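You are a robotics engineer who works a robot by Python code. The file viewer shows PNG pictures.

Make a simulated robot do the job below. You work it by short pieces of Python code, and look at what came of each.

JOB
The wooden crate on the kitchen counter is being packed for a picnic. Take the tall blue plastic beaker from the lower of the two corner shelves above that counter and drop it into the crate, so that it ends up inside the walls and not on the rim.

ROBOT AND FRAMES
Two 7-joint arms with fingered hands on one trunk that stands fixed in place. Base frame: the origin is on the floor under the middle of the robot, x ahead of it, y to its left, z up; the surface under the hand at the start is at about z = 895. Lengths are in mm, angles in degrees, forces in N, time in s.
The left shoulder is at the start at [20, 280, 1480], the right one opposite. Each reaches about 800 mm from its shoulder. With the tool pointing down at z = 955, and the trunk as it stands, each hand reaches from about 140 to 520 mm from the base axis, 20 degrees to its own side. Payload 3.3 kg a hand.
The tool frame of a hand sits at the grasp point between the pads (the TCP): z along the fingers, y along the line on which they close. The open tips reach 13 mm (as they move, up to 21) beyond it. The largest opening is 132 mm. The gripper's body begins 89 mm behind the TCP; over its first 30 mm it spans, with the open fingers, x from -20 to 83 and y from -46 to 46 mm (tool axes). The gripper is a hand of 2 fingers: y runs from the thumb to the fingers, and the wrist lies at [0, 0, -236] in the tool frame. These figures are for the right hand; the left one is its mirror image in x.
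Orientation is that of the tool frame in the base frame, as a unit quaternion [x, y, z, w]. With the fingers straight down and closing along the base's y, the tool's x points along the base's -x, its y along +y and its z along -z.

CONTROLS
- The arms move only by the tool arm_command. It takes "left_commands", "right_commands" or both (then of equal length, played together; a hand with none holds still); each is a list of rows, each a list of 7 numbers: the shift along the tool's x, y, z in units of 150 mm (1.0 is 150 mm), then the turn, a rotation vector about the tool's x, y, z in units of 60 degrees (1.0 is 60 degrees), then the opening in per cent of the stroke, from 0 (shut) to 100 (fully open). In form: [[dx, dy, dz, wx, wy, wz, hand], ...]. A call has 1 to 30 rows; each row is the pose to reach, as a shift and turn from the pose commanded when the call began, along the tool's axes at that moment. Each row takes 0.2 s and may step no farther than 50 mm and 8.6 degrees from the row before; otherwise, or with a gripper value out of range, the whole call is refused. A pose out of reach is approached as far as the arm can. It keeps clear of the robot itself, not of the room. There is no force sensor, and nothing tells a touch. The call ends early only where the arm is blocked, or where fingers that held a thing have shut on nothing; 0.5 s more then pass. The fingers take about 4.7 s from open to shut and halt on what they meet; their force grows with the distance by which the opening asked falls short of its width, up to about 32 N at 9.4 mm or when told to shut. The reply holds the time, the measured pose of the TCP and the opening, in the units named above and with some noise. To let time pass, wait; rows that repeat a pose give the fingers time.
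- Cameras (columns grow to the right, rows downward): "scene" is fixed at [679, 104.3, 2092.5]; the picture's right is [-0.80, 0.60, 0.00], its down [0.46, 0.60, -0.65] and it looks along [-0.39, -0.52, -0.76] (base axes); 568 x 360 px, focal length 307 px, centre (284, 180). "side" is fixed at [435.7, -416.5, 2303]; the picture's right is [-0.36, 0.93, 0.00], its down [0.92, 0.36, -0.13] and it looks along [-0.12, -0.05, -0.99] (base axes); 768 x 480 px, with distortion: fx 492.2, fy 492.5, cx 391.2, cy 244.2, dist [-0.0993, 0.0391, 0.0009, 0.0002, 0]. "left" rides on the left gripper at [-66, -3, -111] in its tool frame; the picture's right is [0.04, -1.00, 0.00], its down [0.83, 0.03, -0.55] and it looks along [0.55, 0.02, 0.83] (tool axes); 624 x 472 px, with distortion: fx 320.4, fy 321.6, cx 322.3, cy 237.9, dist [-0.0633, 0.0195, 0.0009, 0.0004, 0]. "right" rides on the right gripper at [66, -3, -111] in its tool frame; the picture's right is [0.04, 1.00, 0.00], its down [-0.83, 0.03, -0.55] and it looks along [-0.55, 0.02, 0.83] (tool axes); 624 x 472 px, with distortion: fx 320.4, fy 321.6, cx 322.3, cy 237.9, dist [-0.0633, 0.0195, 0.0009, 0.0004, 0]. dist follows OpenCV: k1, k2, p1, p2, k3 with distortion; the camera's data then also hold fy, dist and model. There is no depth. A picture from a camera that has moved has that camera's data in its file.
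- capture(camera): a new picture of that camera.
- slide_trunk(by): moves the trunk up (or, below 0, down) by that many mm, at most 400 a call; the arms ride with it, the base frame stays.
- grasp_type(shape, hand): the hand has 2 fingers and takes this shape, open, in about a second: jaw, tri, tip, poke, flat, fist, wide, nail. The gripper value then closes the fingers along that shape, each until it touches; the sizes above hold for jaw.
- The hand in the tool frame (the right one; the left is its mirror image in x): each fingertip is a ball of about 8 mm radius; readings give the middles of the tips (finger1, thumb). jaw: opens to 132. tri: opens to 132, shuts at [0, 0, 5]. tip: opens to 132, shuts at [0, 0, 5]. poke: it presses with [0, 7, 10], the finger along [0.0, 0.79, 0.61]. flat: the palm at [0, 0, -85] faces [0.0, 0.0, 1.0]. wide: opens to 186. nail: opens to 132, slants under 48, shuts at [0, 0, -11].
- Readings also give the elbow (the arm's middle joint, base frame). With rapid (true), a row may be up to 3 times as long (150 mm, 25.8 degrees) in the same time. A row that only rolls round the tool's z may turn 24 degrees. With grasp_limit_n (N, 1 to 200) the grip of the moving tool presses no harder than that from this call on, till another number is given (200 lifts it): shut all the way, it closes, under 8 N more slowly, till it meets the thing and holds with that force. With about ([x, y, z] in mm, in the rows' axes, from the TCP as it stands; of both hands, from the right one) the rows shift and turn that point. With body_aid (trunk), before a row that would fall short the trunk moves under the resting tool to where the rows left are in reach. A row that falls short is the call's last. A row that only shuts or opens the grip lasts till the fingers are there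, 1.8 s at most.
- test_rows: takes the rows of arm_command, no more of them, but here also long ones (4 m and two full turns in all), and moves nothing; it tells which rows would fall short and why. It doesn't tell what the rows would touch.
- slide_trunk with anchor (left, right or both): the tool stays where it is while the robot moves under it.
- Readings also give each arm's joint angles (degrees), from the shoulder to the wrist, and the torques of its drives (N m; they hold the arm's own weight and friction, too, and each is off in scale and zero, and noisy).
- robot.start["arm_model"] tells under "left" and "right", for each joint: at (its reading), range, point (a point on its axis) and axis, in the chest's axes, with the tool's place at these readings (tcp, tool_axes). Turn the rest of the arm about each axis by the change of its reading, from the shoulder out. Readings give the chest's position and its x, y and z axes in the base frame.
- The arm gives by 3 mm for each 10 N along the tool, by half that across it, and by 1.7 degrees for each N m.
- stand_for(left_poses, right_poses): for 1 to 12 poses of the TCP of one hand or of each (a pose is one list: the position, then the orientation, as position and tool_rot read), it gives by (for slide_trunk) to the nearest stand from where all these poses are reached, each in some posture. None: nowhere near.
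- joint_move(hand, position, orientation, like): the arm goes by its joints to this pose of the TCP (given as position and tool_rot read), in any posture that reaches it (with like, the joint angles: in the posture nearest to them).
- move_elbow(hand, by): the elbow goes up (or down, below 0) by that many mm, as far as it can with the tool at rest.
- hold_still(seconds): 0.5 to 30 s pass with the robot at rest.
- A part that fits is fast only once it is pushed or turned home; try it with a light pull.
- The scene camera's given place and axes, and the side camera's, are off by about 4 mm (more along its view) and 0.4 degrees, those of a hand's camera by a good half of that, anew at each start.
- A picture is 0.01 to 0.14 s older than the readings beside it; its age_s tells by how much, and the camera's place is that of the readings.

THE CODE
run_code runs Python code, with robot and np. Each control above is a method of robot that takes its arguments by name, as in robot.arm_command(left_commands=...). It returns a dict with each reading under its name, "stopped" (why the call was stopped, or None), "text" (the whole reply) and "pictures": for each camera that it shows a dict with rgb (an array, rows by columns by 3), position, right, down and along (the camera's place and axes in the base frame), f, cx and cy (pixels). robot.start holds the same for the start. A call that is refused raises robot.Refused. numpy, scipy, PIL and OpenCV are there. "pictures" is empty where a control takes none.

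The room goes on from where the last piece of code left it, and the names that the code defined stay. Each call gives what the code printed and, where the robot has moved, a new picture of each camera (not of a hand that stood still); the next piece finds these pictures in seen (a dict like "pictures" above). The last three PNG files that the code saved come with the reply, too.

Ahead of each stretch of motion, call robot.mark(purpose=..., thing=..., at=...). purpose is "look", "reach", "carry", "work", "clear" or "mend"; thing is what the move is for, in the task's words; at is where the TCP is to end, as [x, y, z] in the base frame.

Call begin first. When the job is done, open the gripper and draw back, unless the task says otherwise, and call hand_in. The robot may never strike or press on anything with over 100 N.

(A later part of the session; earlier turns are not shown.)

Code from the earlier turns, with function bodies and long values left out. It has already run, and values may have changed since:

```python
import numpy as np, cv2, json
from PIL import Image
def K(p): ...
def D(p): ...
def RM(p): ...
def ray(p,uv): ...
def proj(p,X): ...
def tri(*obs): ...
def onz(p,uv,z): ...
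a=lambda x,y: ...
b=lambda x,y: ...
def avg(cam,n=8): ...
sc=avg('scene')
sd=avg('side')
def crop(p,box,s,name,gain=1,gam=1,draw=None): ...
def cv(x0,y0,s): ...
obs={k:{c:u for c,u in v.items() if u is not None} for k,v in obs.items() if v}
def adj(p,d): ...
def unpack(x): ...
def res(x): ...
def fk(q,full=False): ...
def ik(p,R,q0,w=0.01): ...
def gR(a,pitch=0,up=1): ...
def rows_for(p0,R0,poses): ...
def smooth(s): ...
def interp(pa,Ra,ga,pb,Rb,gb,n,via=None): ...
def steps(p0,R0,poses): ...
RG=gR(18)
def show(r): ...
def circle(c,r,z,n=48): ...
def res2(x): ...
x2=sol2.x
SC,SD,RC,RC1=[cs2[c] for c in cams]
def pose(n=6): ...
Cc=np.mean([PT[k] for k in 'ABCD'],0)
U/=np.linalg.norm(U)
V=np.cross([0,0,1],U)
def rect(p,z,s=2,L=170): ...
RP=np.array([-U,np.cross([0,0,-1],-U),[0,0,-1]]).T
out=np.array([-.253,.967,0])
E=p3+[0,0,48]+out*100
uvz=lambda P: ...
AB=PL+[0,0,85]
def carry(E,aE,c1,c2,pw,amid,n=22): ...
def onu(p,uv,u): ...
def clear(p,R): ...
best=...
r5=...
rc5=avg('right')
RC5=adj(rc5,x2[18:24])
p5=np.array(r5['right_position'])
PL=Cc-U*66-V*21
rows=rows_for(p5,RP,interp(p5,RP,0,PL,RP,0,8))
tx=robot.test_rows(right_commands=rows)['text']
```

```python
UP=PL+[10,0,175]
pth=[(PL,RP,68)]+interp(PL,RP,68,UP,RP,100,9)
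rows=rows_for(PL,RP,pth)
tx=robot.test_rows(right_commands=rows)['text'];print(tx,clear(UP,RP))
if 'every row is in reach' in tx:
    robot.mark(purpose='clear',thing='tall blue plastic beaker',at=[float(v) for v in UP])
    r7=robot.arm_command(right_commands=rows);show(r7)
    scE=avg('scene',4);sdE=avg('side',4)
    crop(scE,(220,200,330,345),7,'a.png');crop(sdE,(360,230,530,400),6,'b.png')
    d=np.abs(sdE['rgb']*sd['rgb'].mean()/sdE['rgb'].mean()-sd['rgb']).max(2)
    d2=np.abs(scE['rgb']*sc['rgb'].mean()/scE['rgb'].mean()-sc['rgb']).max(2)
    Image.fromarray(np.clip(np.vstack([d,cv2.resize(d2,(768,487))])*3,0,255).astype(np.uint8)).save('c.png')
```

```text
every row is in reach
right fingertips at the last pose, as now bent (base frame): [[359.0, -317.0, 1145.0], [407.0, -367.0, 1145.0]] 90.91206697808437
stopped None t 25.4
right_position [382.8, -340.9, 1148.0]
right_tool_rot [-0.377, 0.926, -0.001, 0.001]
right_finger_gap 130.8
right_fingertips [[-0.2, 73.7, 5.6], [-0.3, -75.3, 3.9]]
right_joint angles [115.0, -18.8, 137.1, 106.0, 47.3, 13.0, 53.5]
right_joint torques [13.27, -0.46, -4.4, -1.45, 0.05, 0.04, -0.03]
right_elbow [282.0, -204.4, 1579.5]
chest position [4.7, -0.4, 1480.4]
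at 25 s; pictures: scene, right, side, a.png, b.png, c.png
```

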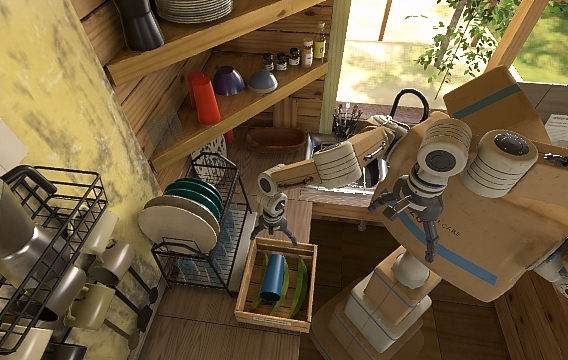

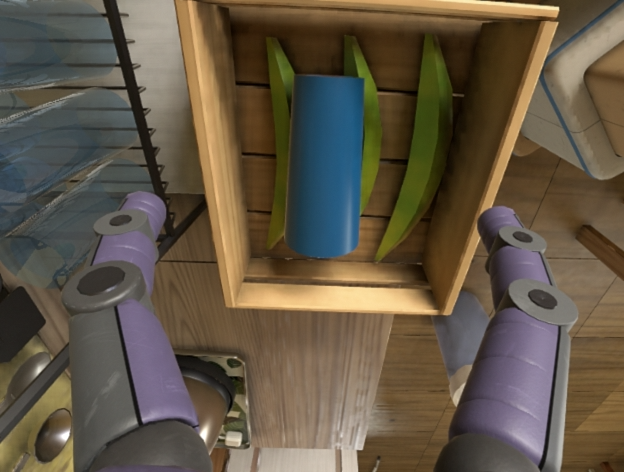

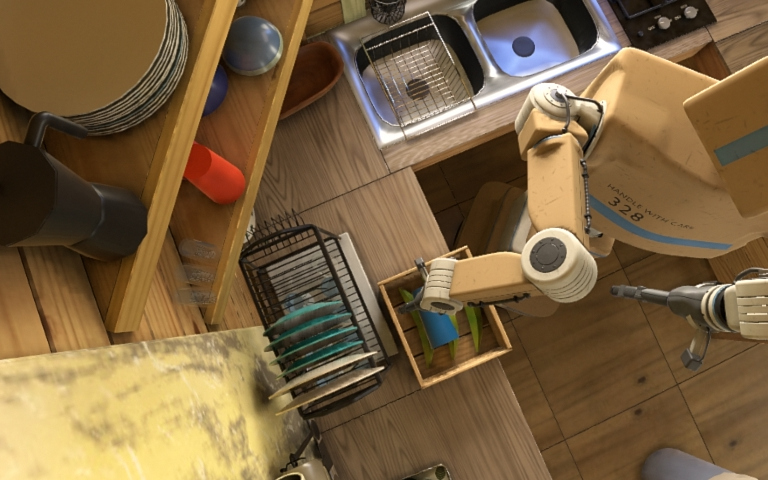

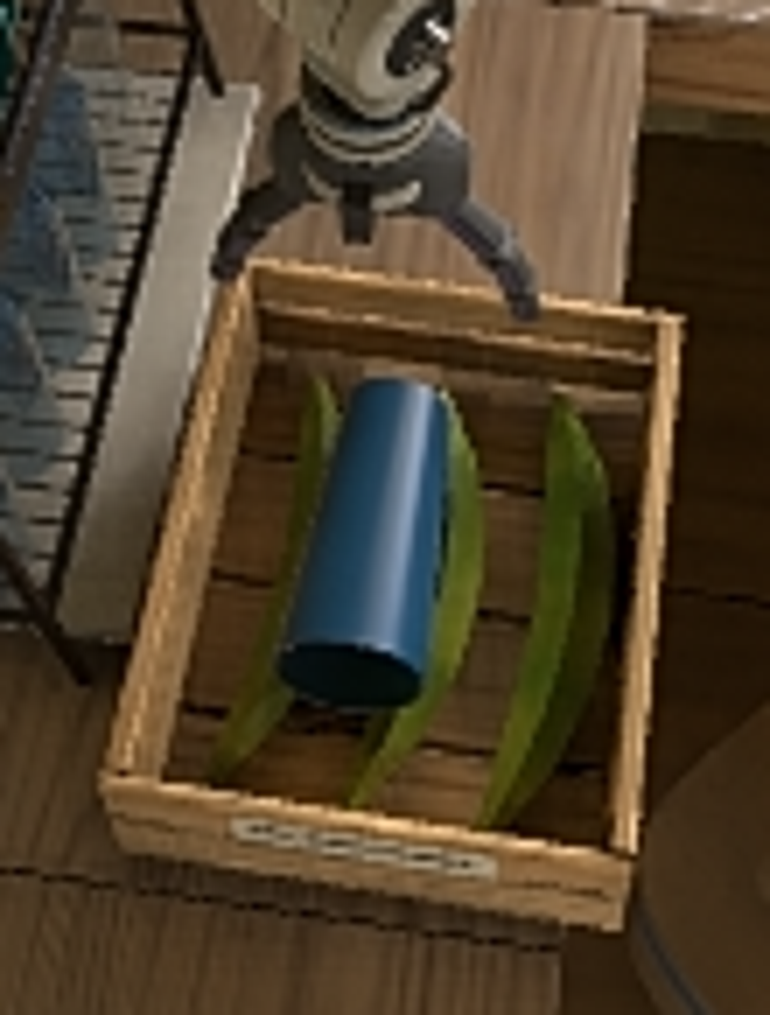

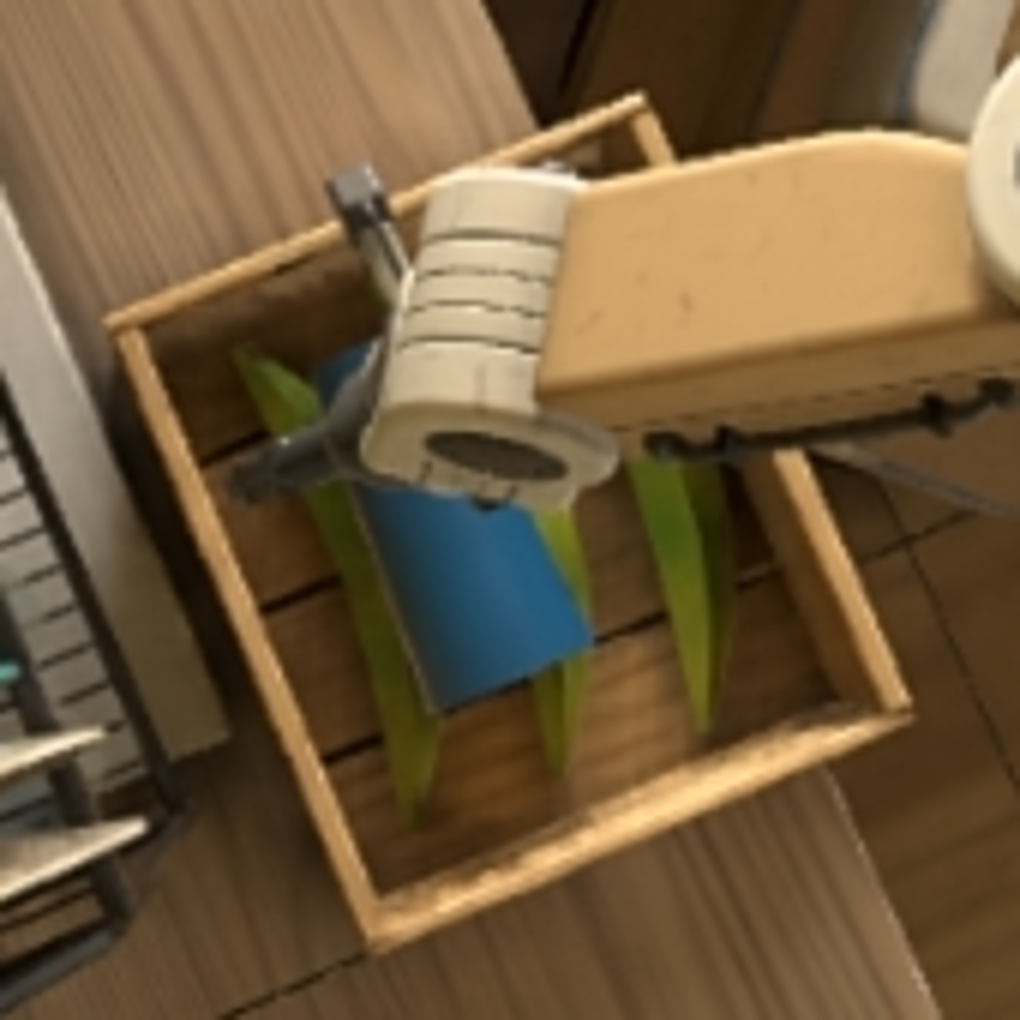

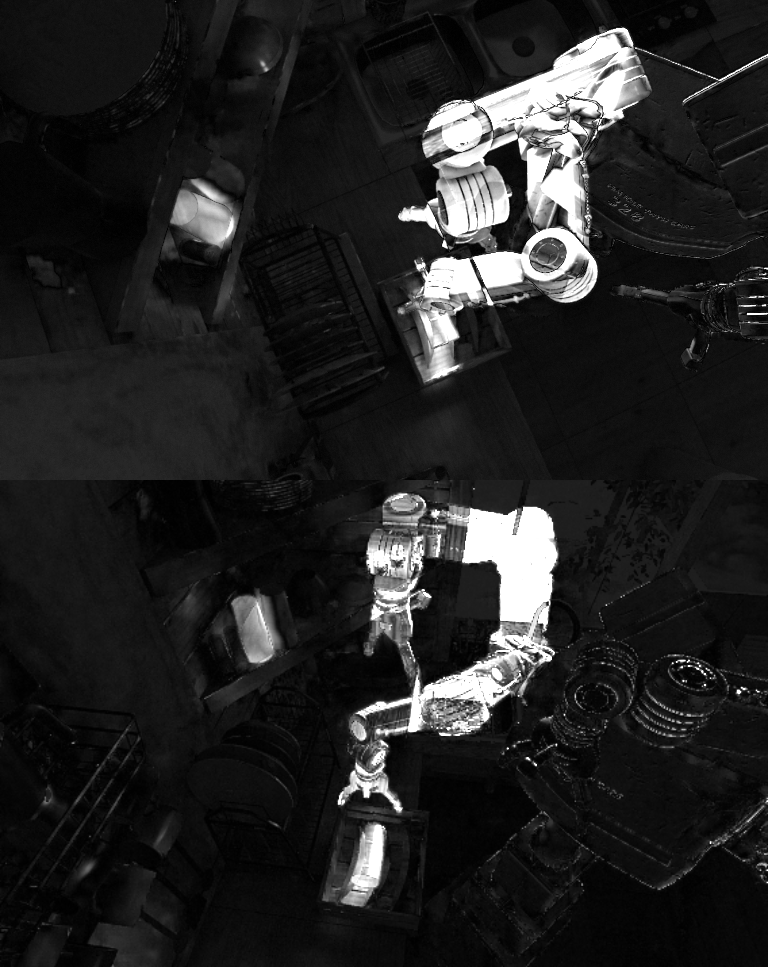

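Request:
hand_in()

```text
Handed in.
```

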